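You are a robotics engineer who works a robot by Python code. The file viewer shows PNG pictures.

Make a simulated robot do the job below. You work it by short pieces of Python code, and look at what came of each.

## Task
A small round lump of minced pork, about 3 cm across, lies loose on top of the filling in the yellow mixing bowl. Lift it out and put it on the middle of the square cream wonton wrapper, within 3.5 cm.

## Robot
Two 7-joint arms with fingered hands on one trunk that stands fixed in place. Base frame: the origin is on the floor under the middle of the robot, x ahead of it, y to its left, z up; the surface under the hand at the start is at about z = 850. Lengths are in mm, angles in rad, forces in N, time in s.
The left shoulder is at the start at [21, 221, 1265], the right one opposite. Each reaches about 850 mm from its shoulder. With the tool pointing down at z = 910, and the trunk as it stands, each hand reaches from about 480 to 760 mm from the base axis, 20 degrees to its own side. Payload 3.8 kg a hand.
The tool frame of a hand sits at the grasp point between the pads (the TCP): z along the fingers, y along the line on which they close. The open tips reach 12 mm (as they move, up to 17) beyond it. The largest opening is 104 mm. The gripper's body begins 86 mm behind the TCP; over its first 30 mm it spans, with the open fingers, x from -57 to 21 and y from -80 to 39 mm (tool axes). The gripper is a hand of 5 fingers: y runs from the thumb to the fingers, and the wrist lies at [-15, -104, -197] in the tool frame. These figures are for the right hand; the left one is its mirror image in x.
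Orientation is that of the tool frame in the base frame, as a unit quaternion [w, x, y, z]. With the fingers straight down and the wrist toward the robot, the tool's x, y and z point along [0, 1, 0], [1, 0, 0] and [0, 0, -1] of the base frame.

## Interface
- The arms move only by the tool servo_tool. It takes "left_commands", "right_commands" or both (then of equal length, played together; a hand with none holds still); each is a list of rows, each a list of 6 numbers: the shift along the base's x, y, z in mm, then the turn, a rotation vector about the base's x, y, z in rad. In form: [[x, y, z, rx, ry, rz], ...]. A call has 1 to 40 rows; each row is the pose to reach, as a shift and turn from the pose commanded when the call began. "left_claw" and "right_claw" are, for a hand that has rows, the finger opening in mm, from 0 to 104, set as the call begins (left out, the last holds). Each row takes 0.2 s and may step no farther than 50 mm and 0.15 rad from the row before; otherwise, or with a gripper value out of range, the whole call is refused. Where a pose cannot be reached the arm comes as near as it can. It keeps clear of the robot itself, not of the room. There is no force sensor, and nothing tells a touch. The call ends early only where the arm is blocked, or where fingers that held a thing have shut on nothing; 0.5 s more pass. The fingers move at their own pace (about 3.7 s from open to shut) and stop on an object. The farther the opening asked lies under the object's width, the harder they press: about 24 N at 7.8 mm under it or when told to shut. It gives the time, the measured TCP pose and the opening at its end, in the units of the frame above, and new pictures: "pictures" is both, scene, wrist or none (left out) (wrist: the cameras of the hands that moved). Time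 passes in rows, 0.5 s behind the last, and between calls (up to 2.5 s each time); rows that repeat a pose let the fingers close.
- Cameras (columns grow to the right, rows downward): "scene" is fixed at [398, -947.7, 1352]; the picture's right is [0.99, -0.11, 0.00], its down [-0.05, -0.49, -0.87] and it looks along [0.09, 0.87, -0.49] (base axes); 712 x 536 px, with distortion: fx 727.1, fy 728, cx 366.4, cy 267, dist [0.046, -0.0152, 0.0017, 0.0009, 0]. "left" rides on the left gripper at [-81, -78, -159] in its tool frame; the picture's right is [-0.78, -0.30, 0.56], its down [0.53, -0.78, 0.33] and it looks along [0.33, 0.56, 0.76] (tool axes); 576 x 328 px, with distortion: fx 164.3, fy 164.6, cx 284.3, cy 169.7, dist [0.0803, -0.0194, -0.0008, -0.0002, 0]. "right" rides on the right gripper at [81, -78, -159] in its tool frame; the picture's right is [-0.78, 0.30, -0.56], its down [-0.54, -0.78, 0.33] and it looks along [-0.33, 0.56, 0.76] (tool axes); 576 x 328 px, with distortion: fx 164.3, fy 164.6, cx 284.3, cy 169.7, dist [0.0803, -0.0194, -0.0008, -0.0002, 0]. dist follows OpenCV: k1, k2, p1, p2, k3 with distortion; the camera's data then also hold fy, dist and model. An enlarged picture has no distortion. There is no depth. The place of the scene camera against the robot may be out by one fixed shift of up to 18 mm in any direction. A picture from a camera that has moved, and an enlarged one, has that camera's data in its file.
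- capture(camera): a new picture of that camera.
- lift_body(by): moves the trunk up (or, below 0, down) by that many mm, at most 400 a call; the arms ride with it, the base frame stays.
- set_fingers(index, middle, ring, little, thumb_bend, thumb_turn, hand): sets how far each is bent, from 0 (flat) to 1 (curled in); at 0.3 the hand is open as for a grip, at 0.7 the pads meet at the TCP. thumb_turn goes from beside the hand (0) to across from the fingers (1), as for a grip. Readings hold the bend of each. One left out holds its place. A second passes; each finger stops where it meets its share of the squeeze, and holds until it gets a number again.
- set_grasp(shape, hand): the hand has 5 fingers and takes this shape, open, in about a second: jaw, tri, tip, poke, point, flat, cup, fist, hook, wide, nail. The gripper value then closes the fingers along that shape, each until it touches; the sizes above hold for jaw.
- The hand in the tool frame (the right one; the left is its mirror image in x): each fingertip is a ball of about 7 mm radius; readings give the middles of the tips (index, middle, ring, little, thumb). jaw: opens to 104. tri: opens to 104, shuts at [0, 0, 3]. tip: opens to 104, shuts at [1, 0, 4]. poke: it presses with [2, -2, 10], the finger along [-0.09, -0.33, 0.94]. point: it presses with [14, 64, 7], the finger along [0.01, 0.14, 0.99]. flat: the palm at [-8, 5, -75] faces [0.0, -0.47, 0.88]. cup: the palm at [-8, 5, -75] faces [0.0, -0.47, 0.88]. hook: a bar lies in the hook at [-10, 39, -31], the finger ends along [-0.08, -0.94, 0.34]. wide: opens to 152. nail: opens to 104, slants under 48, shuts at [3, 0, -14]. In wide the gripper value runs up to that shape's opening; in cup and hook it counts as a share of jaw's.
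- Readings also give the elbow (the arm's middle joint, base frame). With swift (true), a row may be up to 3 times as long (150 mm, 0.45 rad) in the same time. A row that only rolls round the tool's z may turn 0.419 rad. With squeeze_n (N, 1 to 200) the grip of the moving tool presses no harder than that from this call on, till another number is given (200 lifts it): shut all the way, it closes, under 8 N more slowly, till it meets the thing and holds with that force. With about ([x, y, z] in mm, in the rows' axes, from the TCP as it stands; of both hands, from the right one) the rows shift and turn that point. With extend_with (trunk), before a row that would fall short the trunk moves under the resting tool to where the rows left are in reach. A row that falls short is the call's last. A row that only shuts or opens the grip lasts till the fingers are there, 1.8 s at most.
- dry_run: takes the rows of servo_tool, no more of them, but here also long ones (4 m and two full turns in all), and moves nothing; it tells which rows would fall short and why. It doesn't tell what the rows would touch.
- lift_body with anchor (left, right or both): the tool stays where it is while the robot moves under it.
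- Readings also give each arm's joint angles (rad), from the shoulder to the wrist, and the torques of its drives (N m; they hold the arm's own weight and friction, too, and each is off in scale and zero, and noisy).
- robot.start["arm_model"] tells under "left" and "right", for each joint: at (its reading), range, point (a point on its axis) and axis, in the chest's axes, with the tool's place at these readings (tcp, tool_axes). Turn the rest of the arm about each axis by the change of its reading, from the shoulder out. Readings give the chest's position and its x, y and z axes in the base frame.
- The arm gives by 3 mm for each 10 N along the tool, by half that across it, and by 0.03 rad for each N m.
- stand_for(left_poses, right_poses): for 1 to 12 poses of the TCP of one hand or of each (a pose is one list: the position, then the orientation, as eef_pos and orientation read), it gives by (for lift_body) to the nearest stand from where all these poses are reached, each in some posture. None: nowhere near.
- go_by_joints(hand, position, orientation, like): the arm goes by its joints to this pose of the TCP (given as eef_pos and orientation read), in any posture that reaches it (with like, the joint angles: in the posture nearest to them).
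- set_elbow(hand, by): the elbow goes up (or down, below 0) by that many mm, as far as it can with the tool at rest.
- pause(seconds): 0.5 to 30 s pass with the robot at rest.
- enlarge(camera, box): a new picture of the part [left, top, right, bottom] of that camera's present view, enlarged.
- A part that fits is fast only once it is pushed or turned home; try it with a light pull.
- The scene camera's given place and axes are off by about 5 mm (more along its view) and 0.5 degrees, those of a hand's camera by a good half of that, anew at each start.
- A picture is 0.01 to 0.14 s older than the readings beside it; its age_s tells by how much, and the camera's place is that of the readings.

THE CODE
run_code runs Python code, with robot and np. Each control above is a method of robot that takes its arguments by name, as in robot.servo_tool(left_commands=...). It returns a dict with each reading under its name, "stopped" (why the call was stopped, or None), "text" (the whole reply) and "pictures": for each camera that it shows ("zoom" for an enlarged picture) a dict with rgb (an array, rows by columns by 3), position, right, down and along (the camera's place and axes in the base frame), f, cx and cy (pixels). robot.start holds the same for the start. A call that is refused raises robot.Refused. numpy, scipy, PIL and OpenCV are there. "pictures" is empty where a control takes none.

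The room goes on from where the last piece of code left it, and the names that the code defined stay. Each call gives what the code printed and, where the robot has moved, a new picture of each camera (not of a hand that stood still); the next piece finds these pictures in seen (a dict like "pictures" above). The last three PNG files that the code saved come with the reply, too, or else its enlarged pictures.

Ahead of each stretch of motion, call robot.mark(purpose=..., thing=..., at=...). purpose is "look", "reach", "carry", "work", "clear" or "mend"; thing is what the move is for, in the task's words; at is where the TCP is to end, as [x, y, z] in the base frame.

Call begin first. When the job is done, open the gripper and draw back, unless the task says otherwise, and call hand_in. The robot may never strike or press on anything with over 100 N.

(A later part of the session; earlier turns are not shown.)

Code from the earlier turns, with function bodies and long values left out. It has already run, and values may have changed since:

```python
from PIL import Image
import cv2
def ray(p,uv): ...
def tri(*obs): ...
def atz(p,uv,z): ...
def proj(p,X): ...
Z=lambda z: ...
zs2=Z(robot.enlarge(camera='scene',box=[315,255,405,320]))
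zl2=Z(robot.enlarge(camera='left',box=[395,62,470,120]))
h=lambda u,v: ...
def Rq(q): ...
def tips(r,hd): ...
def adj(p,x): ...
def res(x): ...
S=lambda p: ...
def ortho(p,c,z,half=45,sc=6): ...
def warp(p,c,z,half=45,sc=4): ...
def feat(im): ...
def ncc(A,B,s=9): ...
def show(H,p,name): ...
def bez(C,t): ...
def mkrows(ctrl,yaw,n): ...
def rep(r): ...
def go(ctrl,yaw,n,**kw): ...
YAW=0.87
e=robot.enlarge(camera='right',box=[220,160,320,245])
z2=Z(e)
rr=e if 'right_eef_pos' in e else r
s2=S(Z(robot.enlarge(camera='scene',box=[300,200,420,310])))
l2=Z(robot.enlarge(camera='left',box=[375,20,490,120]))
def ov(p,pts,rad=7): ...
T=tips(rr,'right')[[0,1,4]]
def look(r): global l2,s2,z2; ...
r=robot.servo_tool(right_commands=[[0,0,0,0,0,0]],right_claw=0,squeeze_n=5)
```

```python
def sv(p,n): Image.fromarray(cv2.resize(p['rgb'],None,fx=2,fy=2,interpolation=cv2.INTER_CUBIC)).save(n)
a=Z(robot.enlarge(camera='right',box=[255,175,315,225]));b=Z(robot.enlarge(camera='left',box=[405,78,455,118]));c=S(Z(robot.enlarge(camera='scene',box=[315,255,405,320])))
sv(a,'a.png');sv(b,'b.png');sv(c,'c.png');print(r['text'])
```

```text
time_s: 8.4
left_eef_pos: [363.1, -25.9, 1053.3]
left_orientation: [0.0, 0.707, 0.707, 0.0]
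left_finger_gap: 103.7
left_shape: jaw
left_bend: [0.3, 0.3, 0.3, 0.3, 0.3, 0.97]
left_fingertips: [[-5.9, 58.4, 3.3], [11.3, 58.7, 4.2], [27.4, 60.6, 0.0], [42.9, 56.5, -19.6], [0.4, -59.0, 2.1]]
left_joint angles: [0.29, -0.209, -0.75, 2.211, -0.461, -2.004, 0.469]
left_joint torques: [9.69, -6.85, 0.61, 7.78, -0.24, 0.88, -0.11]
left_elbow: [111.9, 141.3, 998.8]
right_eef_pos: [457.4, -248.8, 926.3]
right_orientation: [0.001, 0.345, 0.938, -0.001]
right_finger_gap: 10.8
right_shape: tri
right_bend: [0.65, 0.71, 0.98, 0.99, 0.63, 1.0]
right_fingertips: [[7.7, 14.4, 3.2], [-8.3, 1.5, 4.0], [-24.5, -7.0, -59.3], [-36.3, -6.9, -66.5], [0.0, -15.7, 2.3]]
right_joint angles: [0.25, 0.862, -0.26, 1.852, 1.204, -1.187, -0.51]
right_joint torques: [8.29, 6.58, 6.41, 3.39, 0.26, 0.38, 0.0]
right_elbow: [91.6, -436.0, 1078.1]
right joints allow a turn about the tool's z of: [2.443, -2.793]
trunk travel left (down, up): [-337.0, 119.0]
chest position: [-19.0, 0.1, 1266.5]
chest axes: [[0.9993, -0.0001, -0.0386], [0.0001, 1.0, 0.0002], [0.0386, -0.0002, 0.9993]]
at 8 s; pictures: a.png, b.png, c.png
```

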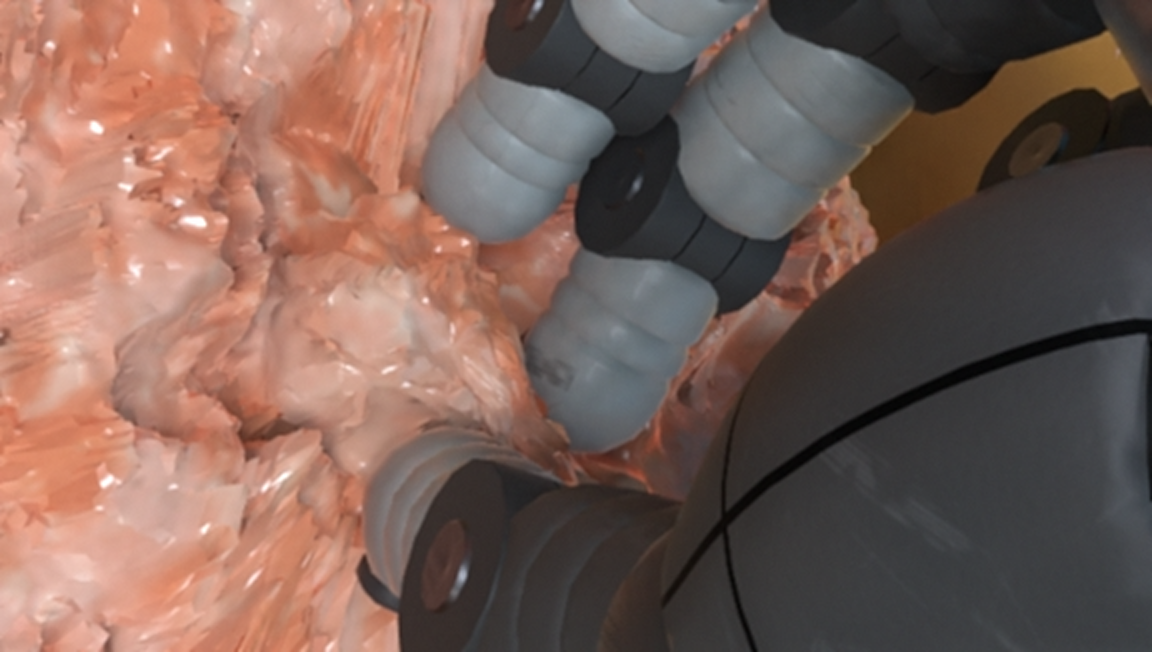

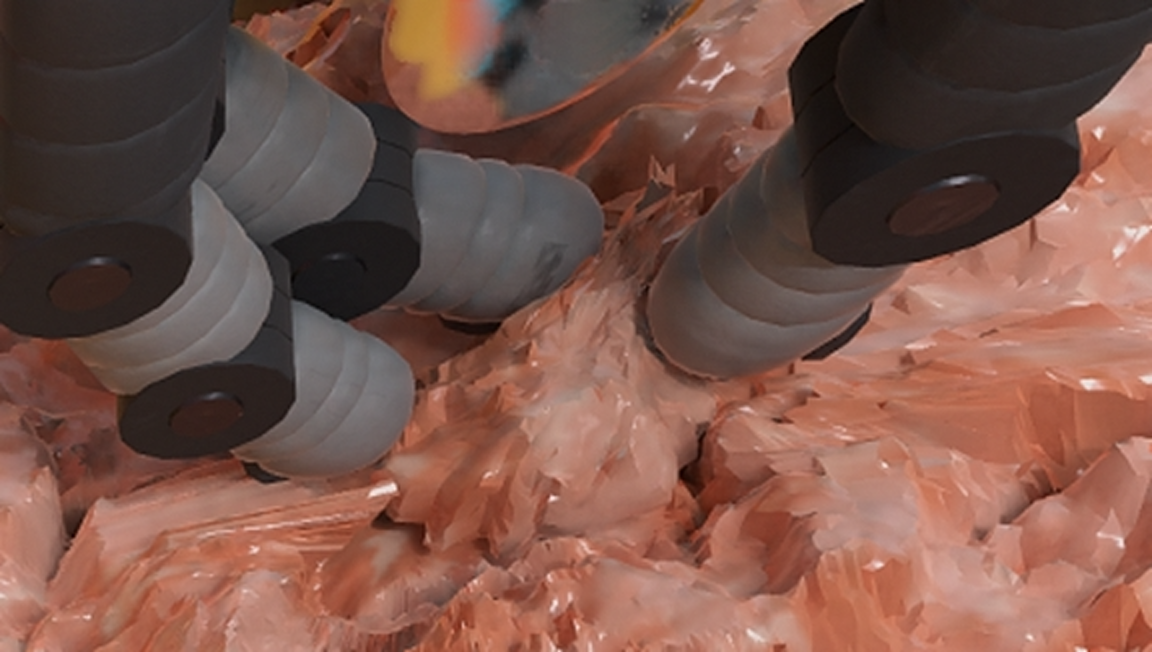

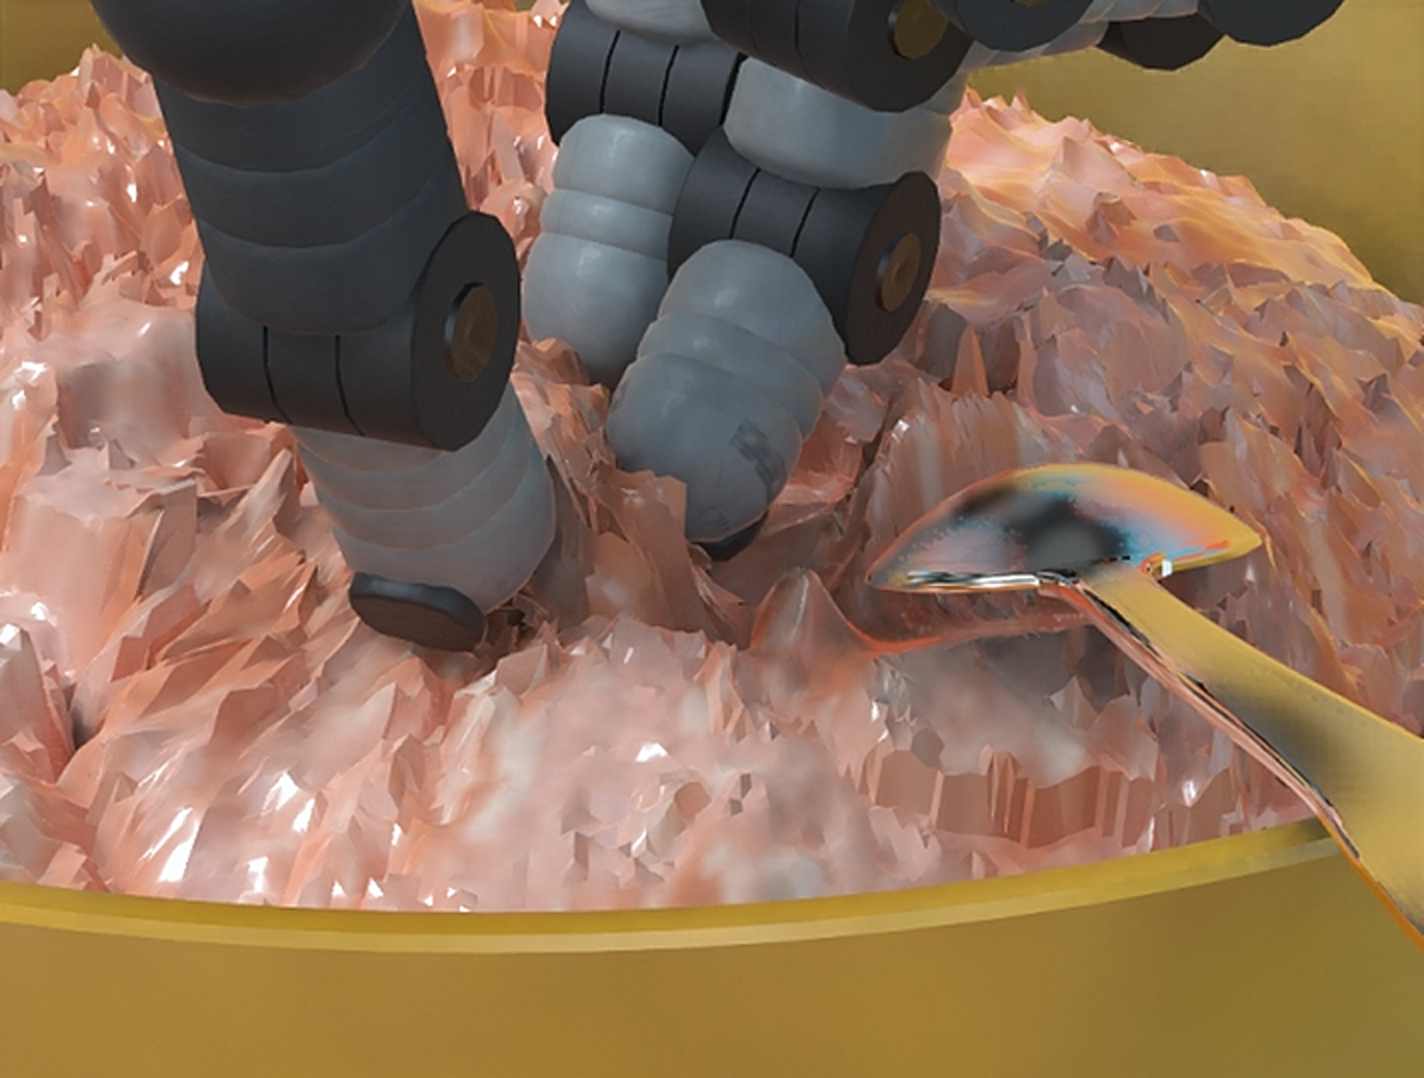

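```python
robot.mark(purpose='carry',thing='lump of minced pork',at=[632,-414,872])
r=go([(455.8,-249.3,964)],YAW,7,right_claw=13,squeeze_n=3)
a=Z(robot.enlarge(camera='right',box=[245,165,325,235]));b=Z(robot.enlarge(camera='left',box=[395,55,475,120]));c=S(Z(robot.enlarge(camera='scene',box=[300,220,420,315])))
sv(a,'a.png');sv(b,'b.png');sv(c,'c.png')
```

```text
{'stopped': None, 'time_s': 10.1, 'right_eef_pos': [456.9, -247.8, 965.7], 'right_orientation': [0.0, 0.344, 0.939, -0.001], 'right_finger_gap': 13.7, 'right_shape': 'tri', 'right_bend': [0.65, 0.65, 0.95, 0.96, 0.65, 1.0], 'right_fingertips': [[8.3, 14.2, 4.7], [-8.7, 13.9, 3.8], [-25.0, -7.1, -54.9], [-36.7, -7.9, -62.0], [0.5, -15.4, 2.9]], 'right_joint angles': [0.297, 0.894, -0.232, 1.901, 1.243, -1.26, -0.457], 'right_joint torques': [9.79, 7.2, 7.75, 3.36, 0.25, 0.42, 0.03], 'right_elbow': [96.9, -443.9, 1091.6], "right joints allow a turn about the tool's z of": [2.443, -2.793]}
[[ 459.7 -231.6  961. ]
 [ 472.5 -242.8  961.9]
 [ 471.4 -269.3 1020.6]
 [ 479.9 -277.4 1027.7]
 [ 446.6 -259.2  962.8]]
at 10 s; pictures: scene, right, a.png, b.png, c.png
```

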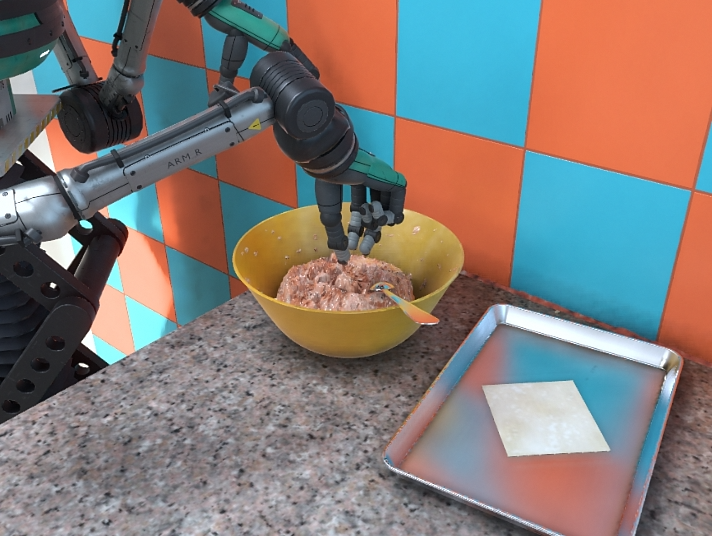

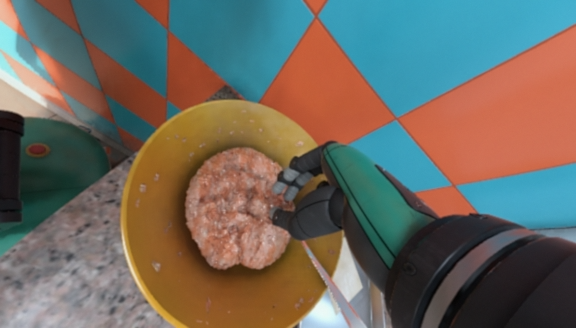

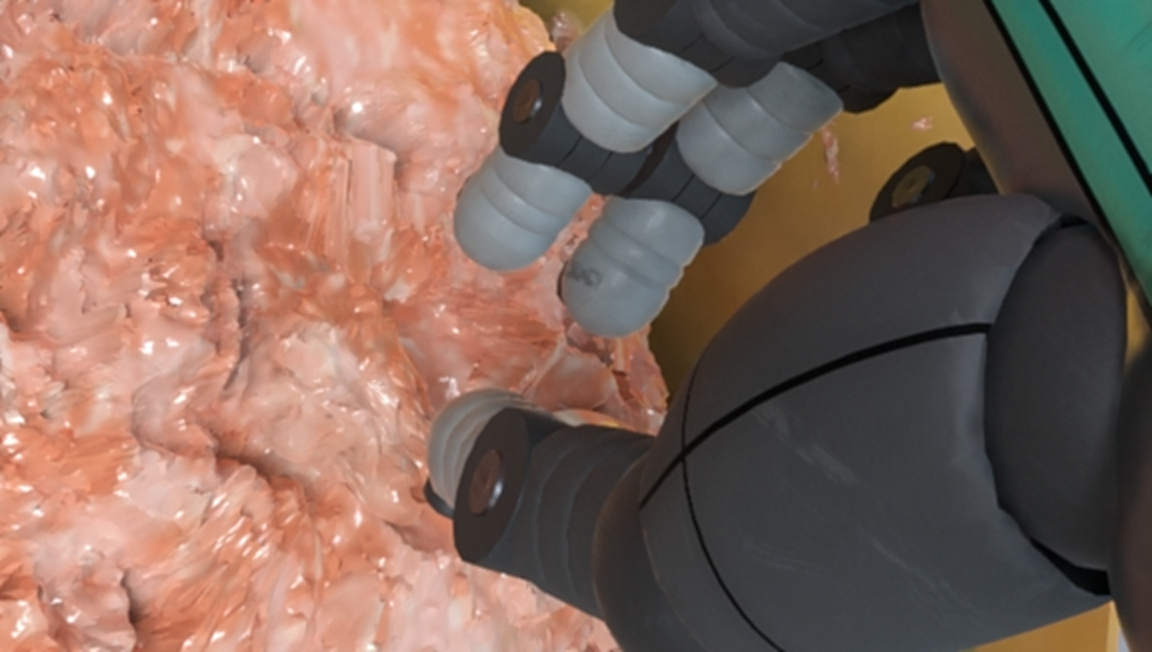

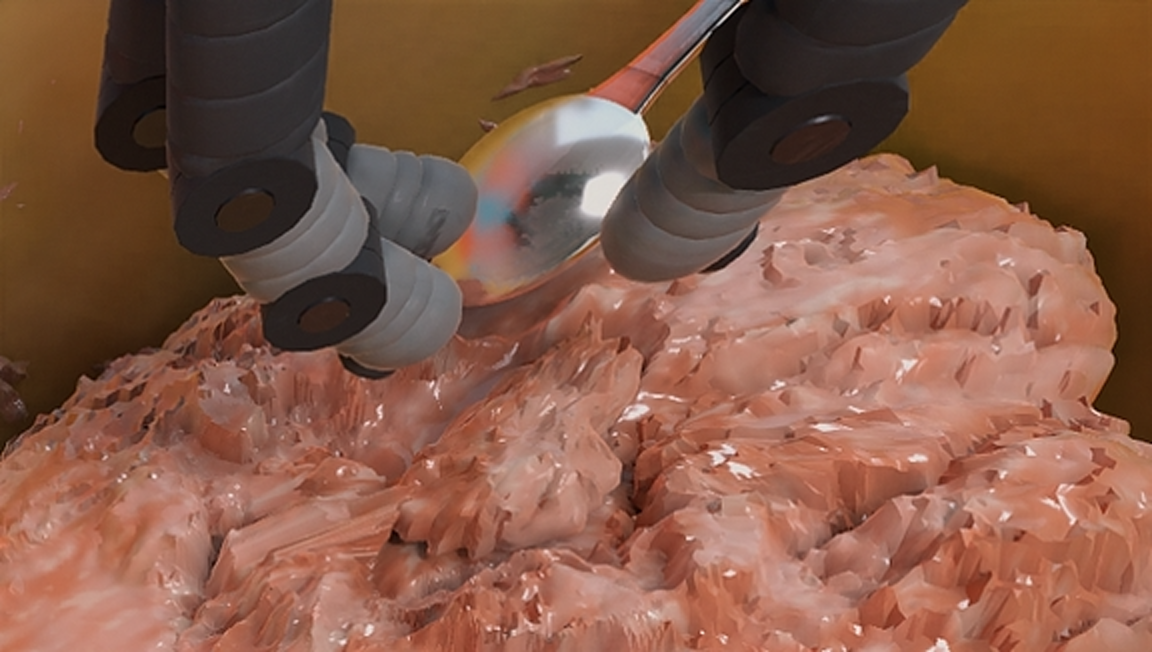

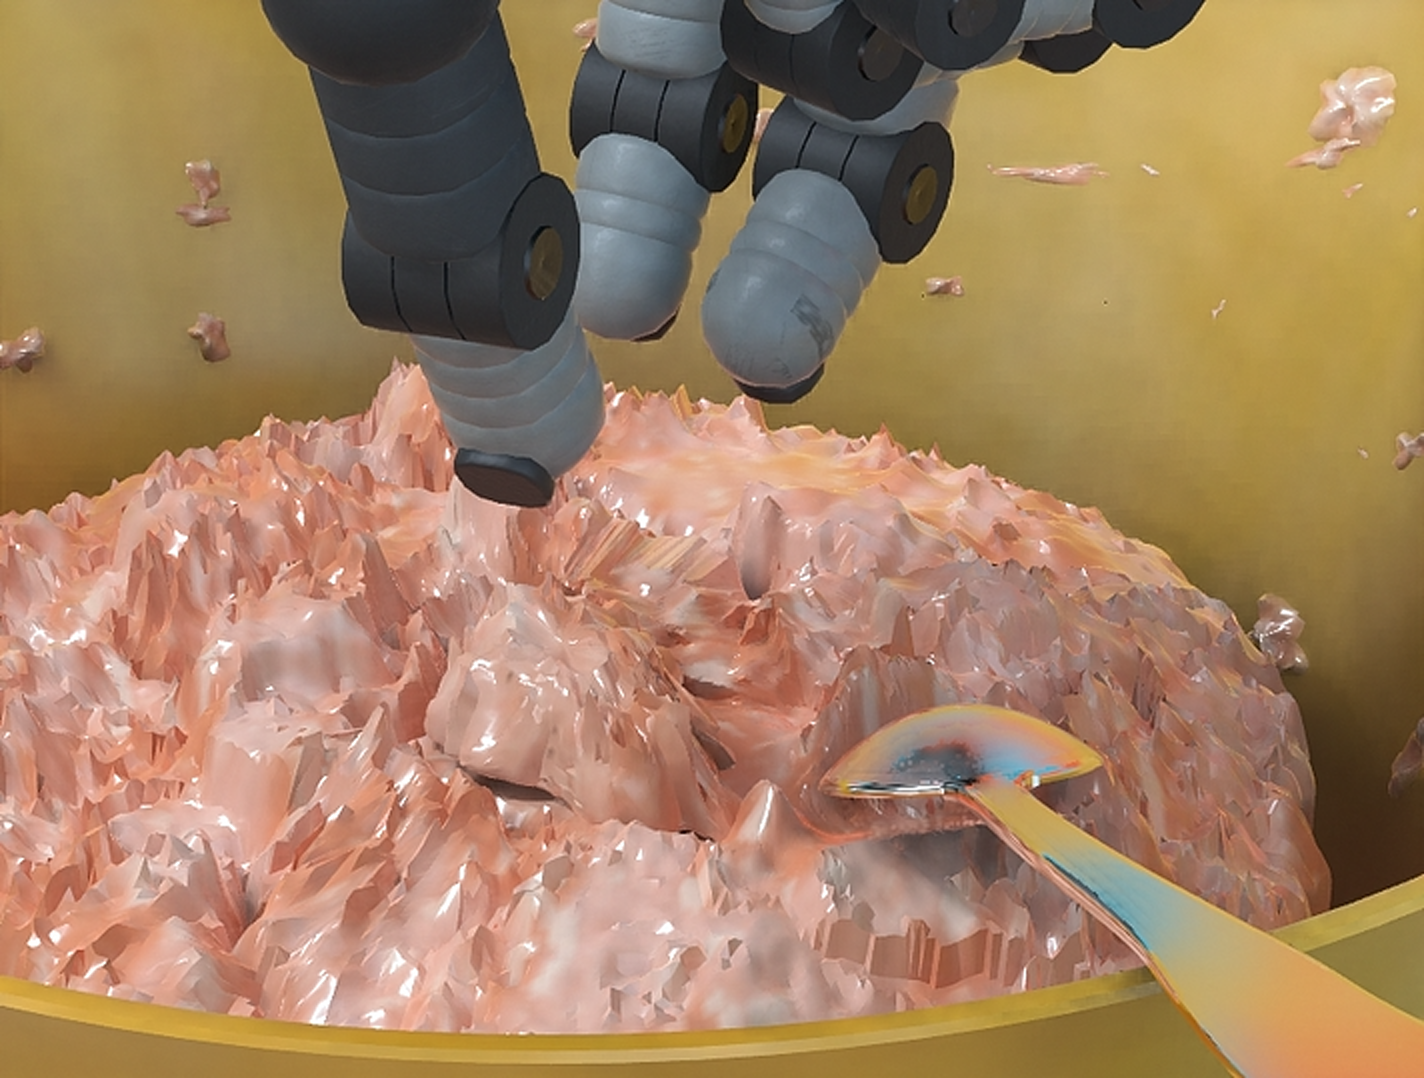

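```python
ims=[np.hstack([ortho(p,(456,-249),z) for p in (b,a,c)]) for z in (914,921)]
Image.fromarray(np.vstack(ims)).save('a.png')
l3=Z(robot.enlarge(camera='left',box=[395,62,470,120]));s3=Z(robot.enlarge(camera='scene',box=[315,255,405,320]))
Image.fromarray(cv2.resize(np.vstack([zl2['rgb'],l3['rgb']]),None,fx=2,fy=2,interpolation=cv2.INTER_CUBIC)).save('b.png')
Image.fromarray(np.hstack([zs2['rgb'],s3['rgb']])).save('c.png')
```

```text
at 10 s; pictures: a.png, b.png, c.png
```

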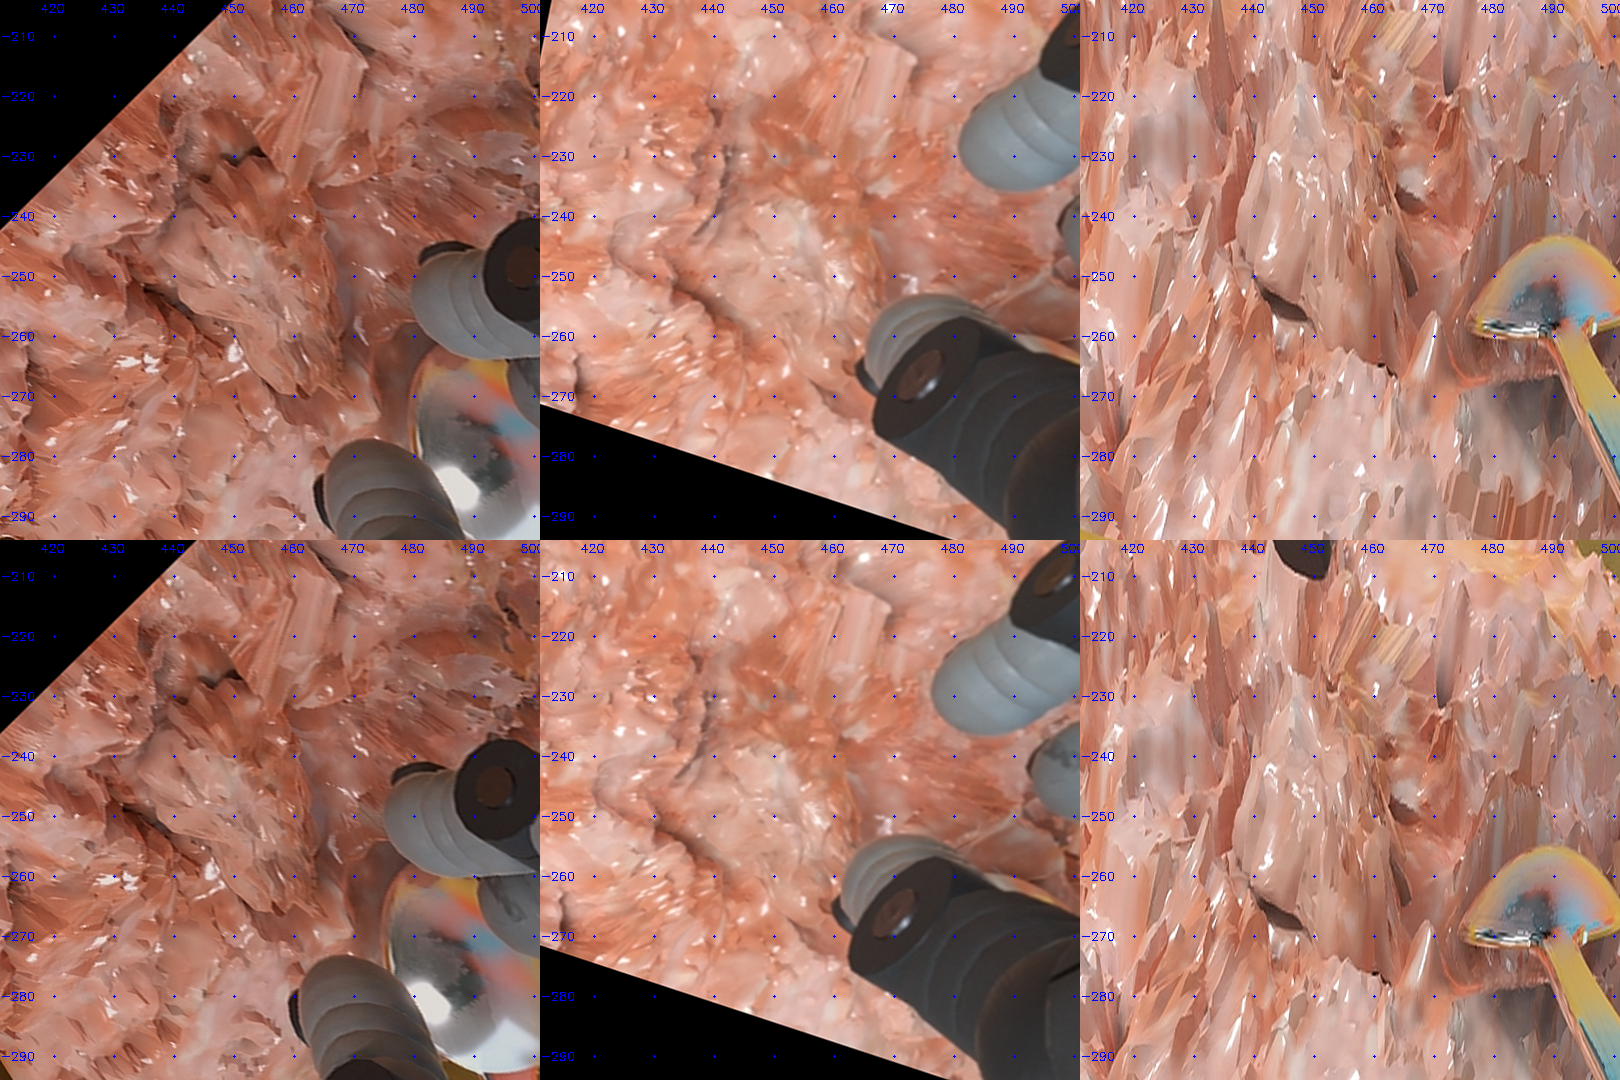

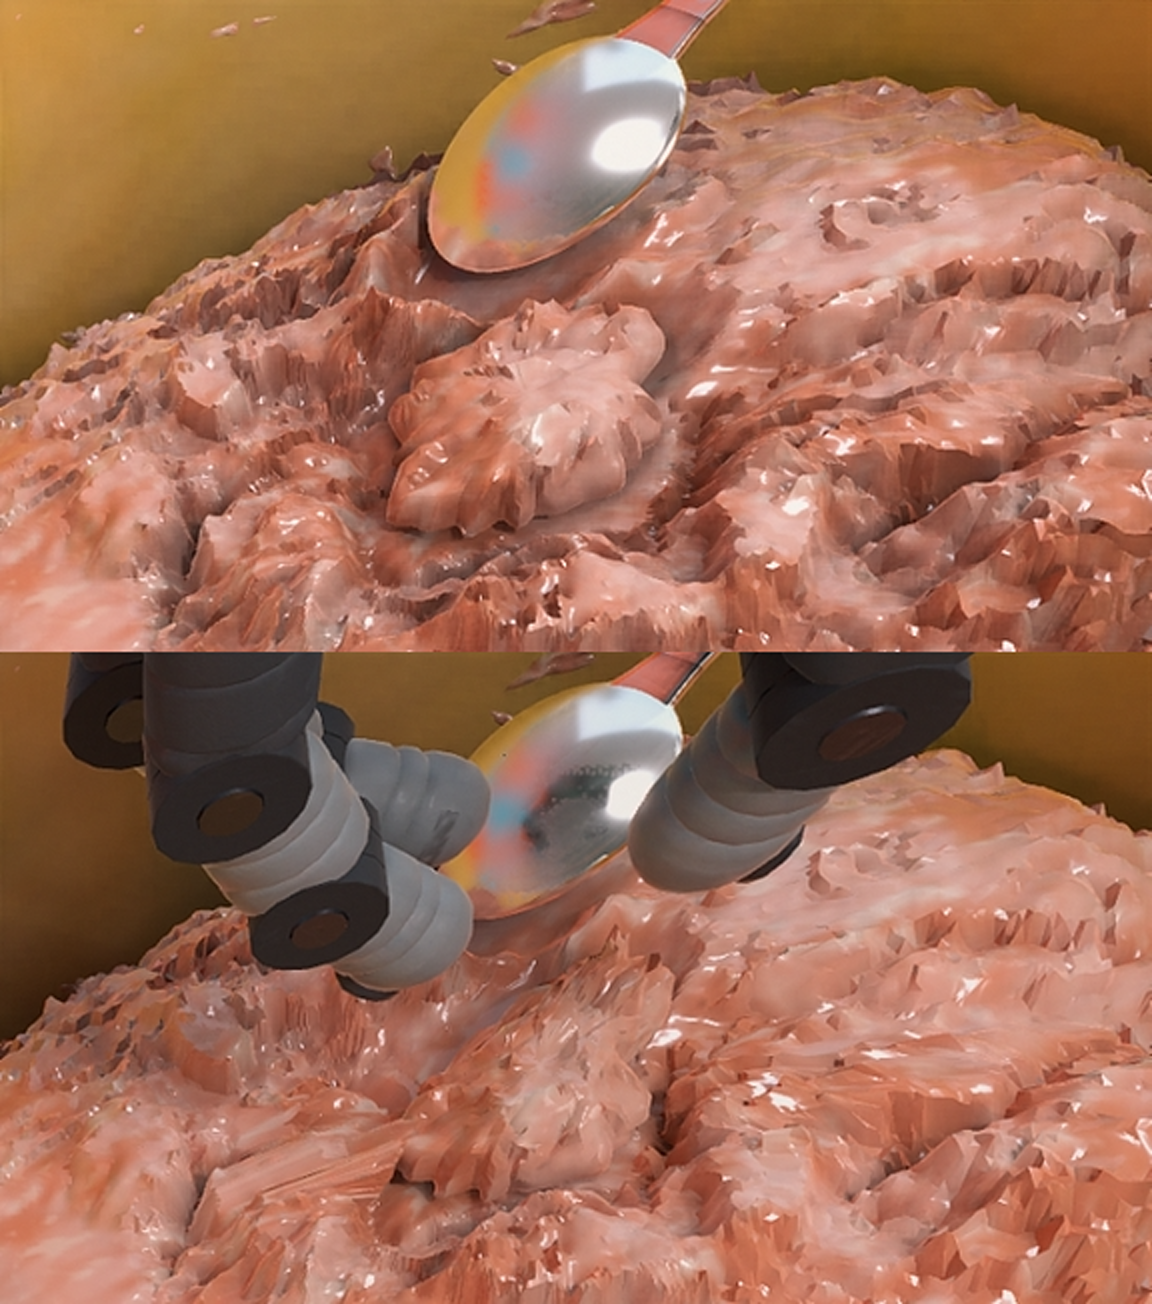

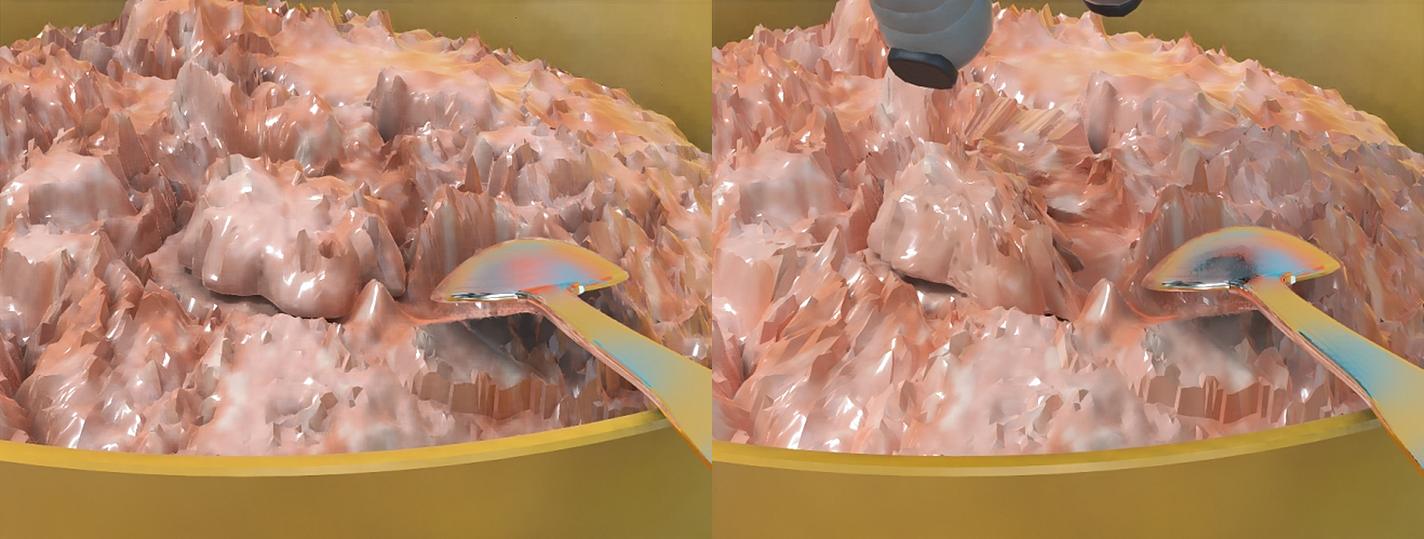

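```python
robot.mark(purpose='mend',thing='lump of minced pork',at=[453,-248,920])
YAW=0.70
r=go([(451.7,-249.3,945),(451.7,-249.3,918.3)],YAW,8,right_claw=33,squeeze_n=12)
def close_look():
    global a,b,c
    a=Z(robot.enlarge(camera='right',box=[245,165,325,235]));b=Z(robot.enlarge(camera='left',box=[395,62,470,120]));c=S(Z(robot.enlarge(camera='scene',box=[305,235,410,320])))
    sv(a,'a.png');sv(b,'b.png');sv(c,'c.png')
close_look()
```

```text
{'stopped': None, 'time_s': 12.0, 'right_eef_pos': [453.0, -248.4, 923.8], 'right_orientation': [-0.001, 0.421, 0.907, 0.002], 'right_finger_gap': 33.4, 'right_shape': 'tri', 'right_bend': [0.58, 0.57, 0.95, 0.96, 0.58, 1.0], 'right_fingertips': [[8.3, 22.7, 3.9], [-9.2, 24.4, 3.9], [-25.0, -7.1, -54.9], [-36.7, -7.9, -62.0], [0.2, -25.1, 3.0]], 'right_joint angles': [0.176, 0.871, -0.234, 1.927, 1.082, -1.131, -0.298], 'right_joint torques': [5.46, 6.28, 4.7, 2.43, -0.1, 0.05, -0.02], 'right_elbow': [74.4, -436.7, 1076.4], "right joints allow a turn about the tool's z of": [2.443, -2.967]}
[[ 465.  -227.4  920. ]
 [ 477.6 -239.7  919.9]
 [ 463.7 -272.3  978.6]
 [ 470.7 -281.8  985.6]
 [ 433.7 -264.4  920.7]]
at 12 s; pictures: scene, right, a.png, b.png, c.png
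```

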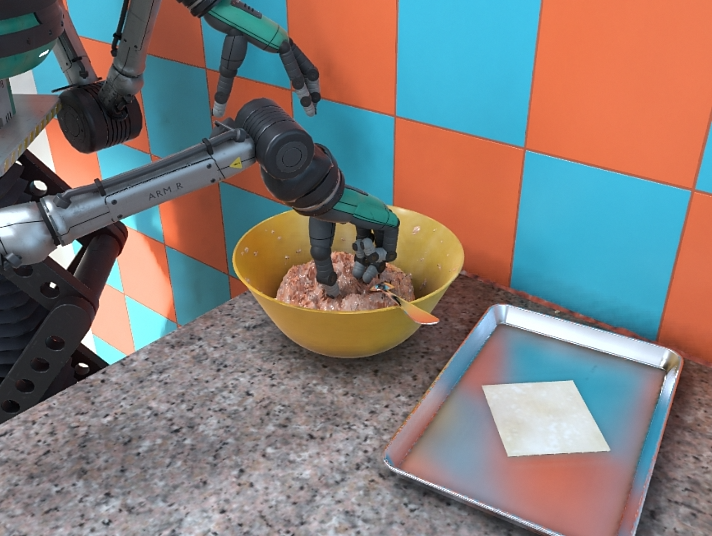

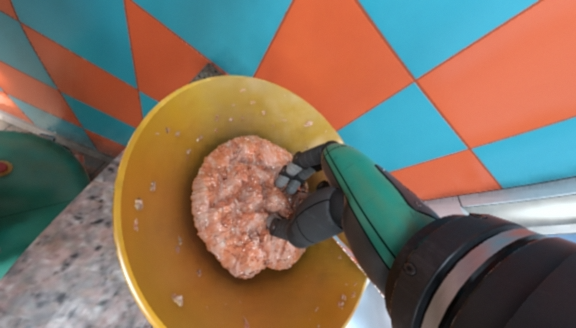

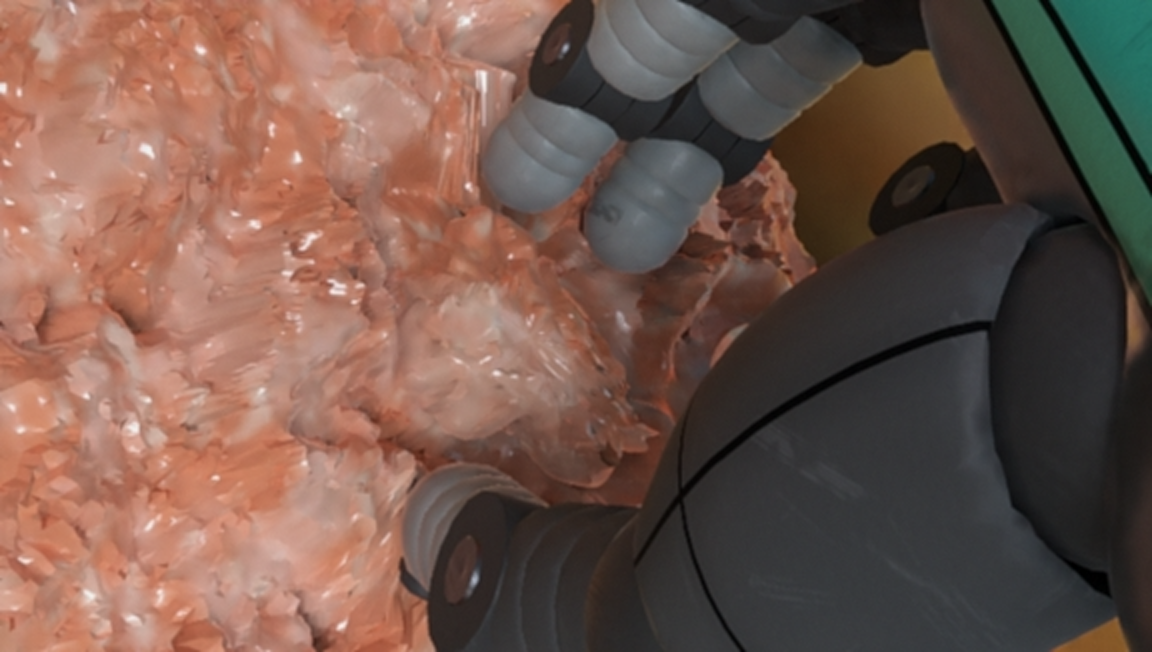

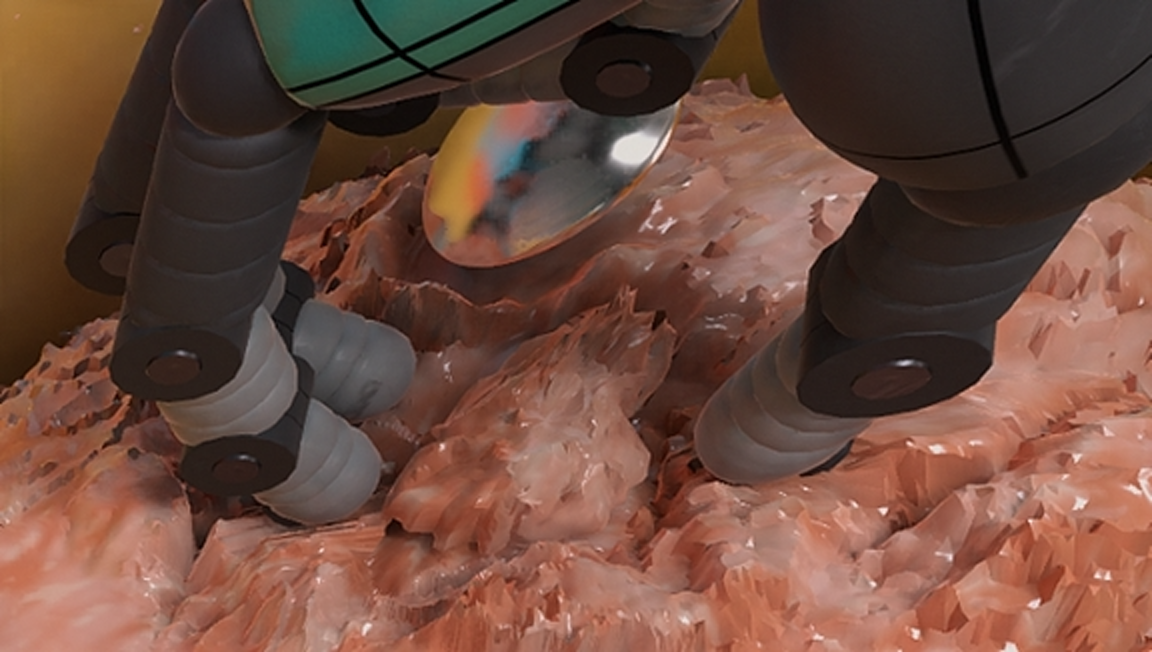

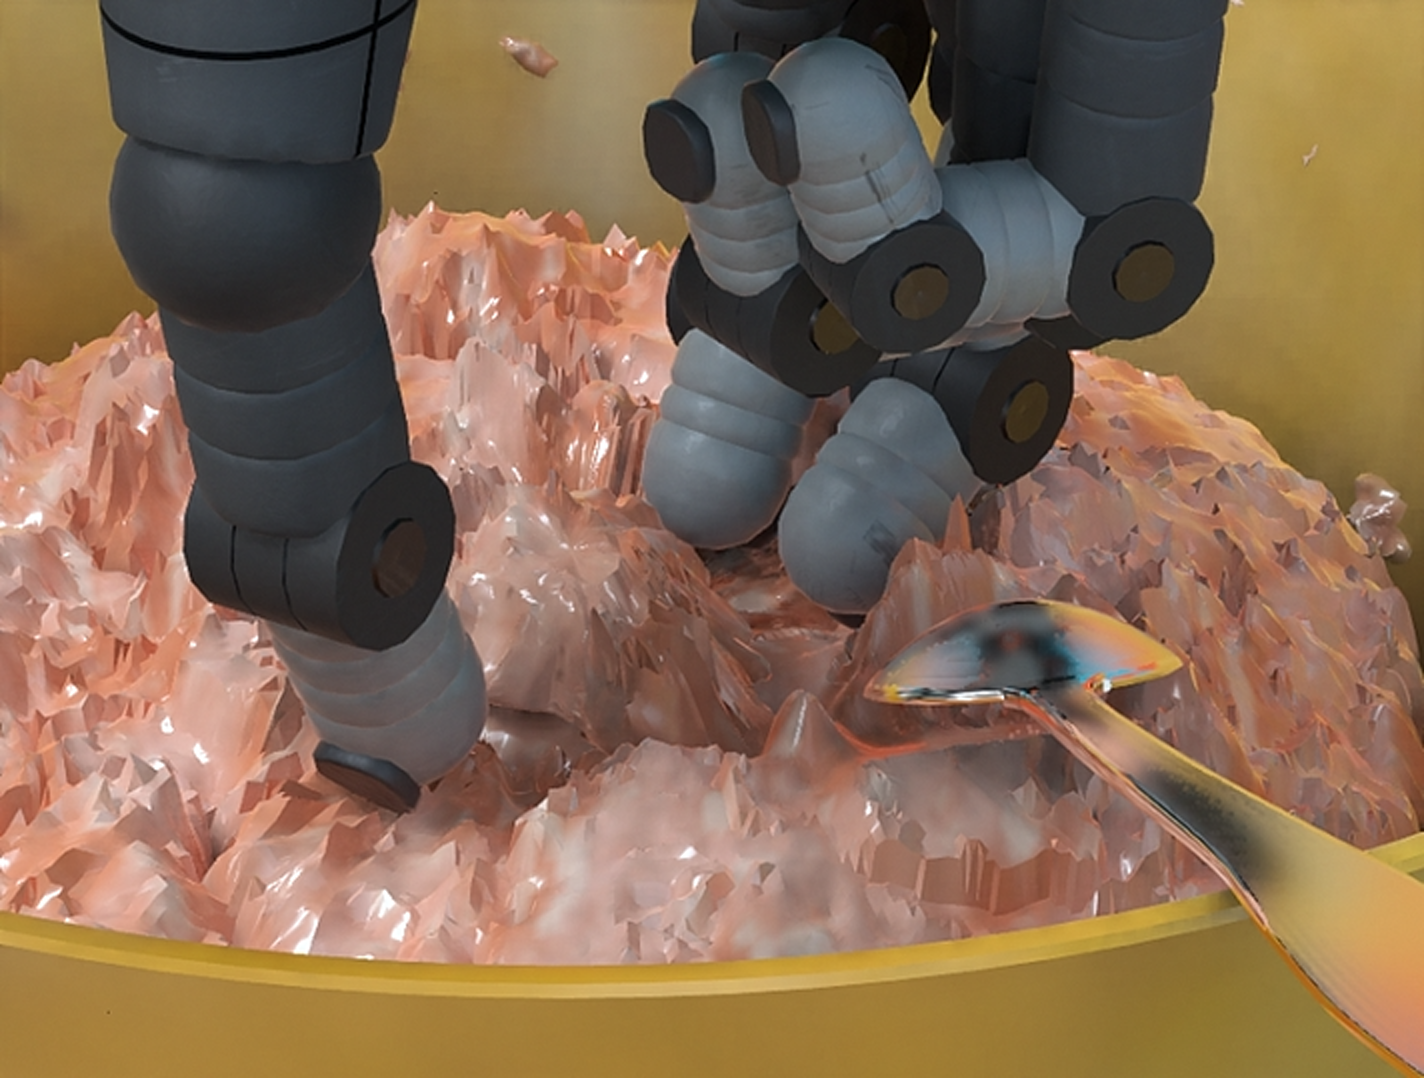

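```python
r=go([(451.7,-249.3,915.5)],YAW,5,right_claw=12,squeeze_n=20)
close_look()
```

```text
{'stopped': None, 'time_s': 13.9, 'right_eef_pos': [452.2, -248.2, 919.8], 'right_orientation': [0.0, 0.421, 0.907, 0.001], 'right_finger_gap': 7.9, 'right_shape': 'tri', 'right_bend': [0.68, 0.7, 1.0, 1.0, 0.68, 1.0], 'right_fingertips': [[8.8, 9.9, 2.8], [-8.8, 8.4, 2.6], [-24.4, -4.8, -65.8], [-37.1, -5.8, -70.3], [-0.1, -8.6, 1.9]], 'right_joint angles': [0.173, 0.871, -0.236, 1.922, 1.079, -1.126, -0.304], 'right_joint torques': [6.92, 5.75, 5.14, 2.83, 0.07, 0.26, 0.01], 'right_elbow': [74.4, -436.7, 1076.4], "right joints allow a turn about the tool's z of": [2.443, -2.967]}
[[ 454.1 -235.1  917. ]
 [ 464.3 -249.5  917.2]
 [ 464.2 -270.1  985.6]
 [ 471.7 -280.4  990.1]
 [ 445.7 -253.8  917.9]]
at 14 s; pictures: scene, right, a.png, b.png, c.png
```

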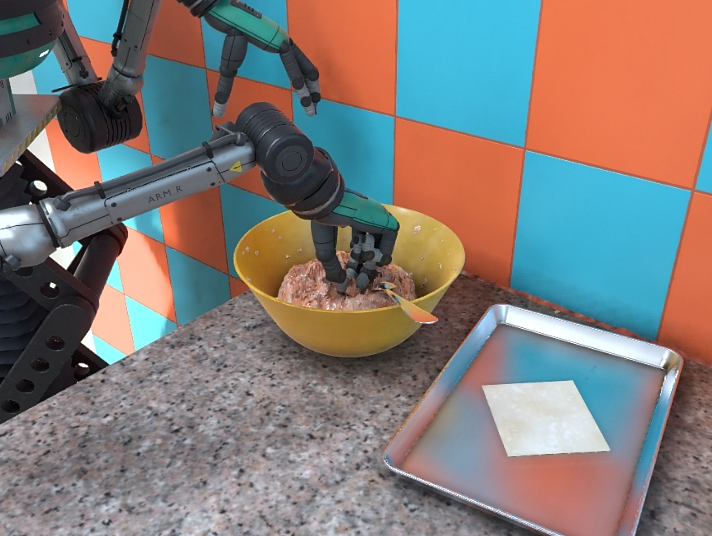

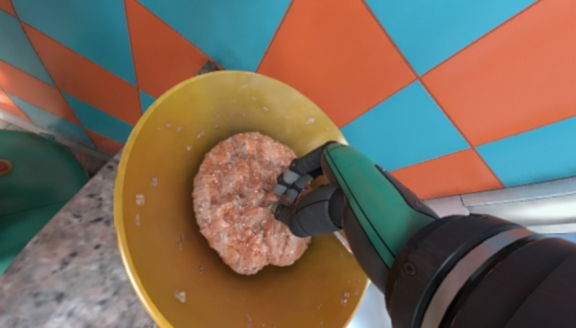

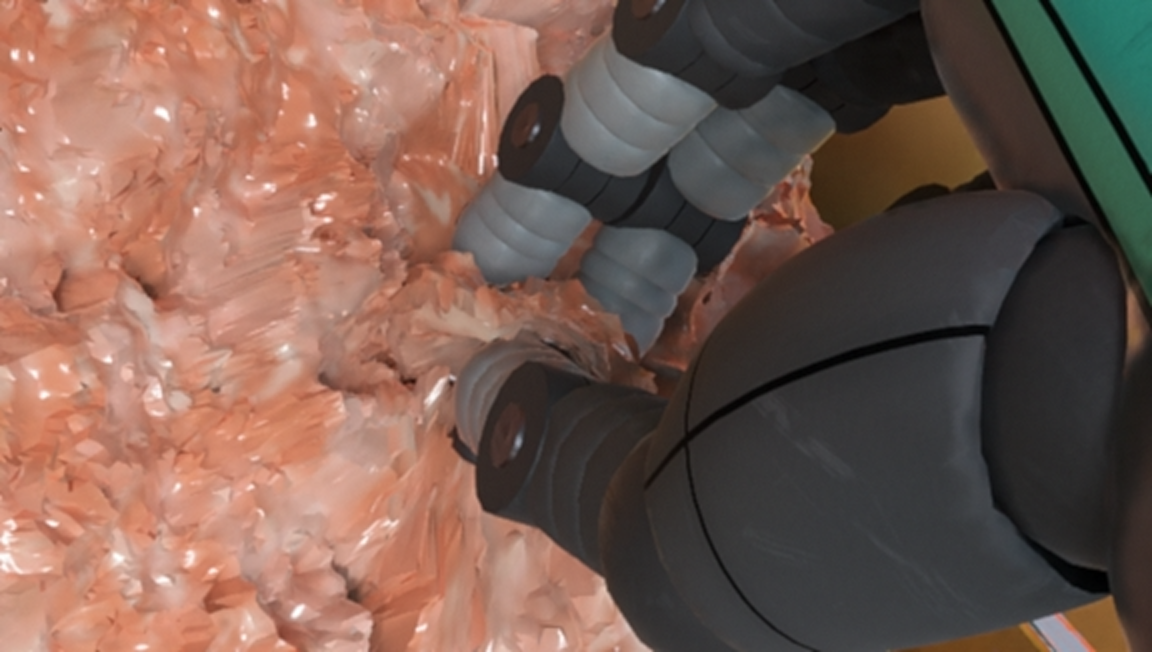

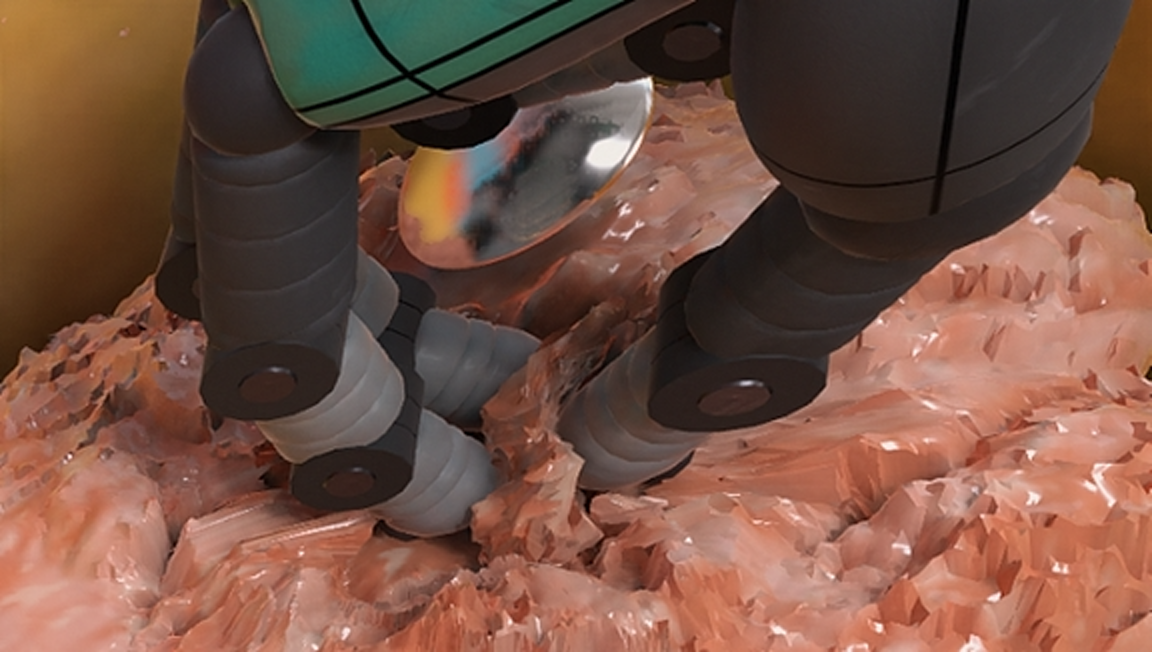

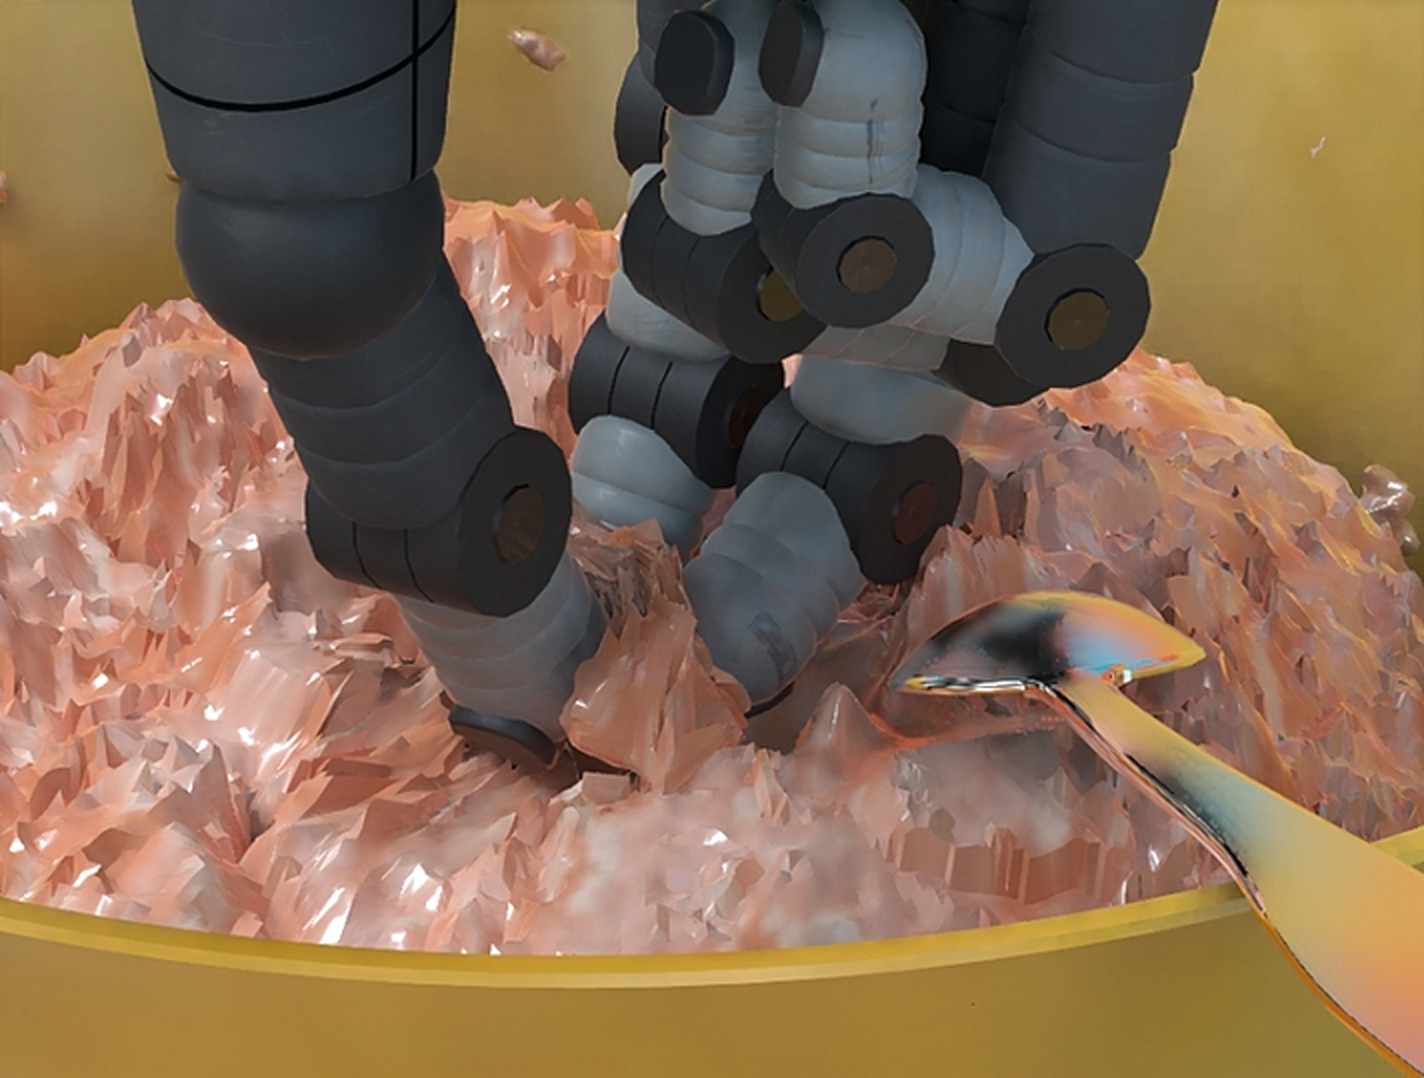

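```python
robot.mark(purpose='carry',thing='lump of minced pork',at=[632,-414,872])
r=go([(451.7,-249.3,968)],YAW,8,squeeze_n=6)
a=Z(robot.enlarge(camera='right',box=[245,165,325,235]));b=Z(robot.enlarge(camera='left',box=[395,55,475,120]));c=S(Z(robot.enlarge(camera='scene',box=[300,220,420,315])))
sv(a,'a.png');sv(b,'b.png');sv(c,'c.png')
```

```text
{'stopped': None, 'time_s': 16.0, 'right_eef_pos': [452.5, -249.0, 969.4], 'right_orientation': [-0.001, 0.421, 0.907, 0.0], 'right_finger_gap': 5.7, 'right_shape': 'tri', 'right_bend': [0.67, 0.68, 0.96, 0.97, 0.69, 1.0], 'right_fingertips': [[8.4, 10.4, 4.4], [-9.6, 10.0, 3.7], [-24.2, -7.2, -57.4], [-37.4, -7.8, -62.6], [0.4, -10.1, 3.9]], 'right_joint angles': [0.232, 0.894, -0.185, 1.986, 1.124, -1.241, -0.25], 'right_joint torques': [9.22, 7.12, 7.56, 3.2, 0.16, 0.46, -0.02], 'right_elbow': [86.6, -446.1, 1084.9], "right joints allow a turn about the tool's z of": [2.094, -2.967]}
[[ 455.  -235.9  965. ]
 [ 466.3 -249.9  965.7]
 [ 462.7 -272.2 1026.8]
 [ 470.8 -282.7 1031.9]
 [ 444.5 -255.2  965.5]]
at 16 s; pictures: scene, right, a.png, b.png, c.png
```

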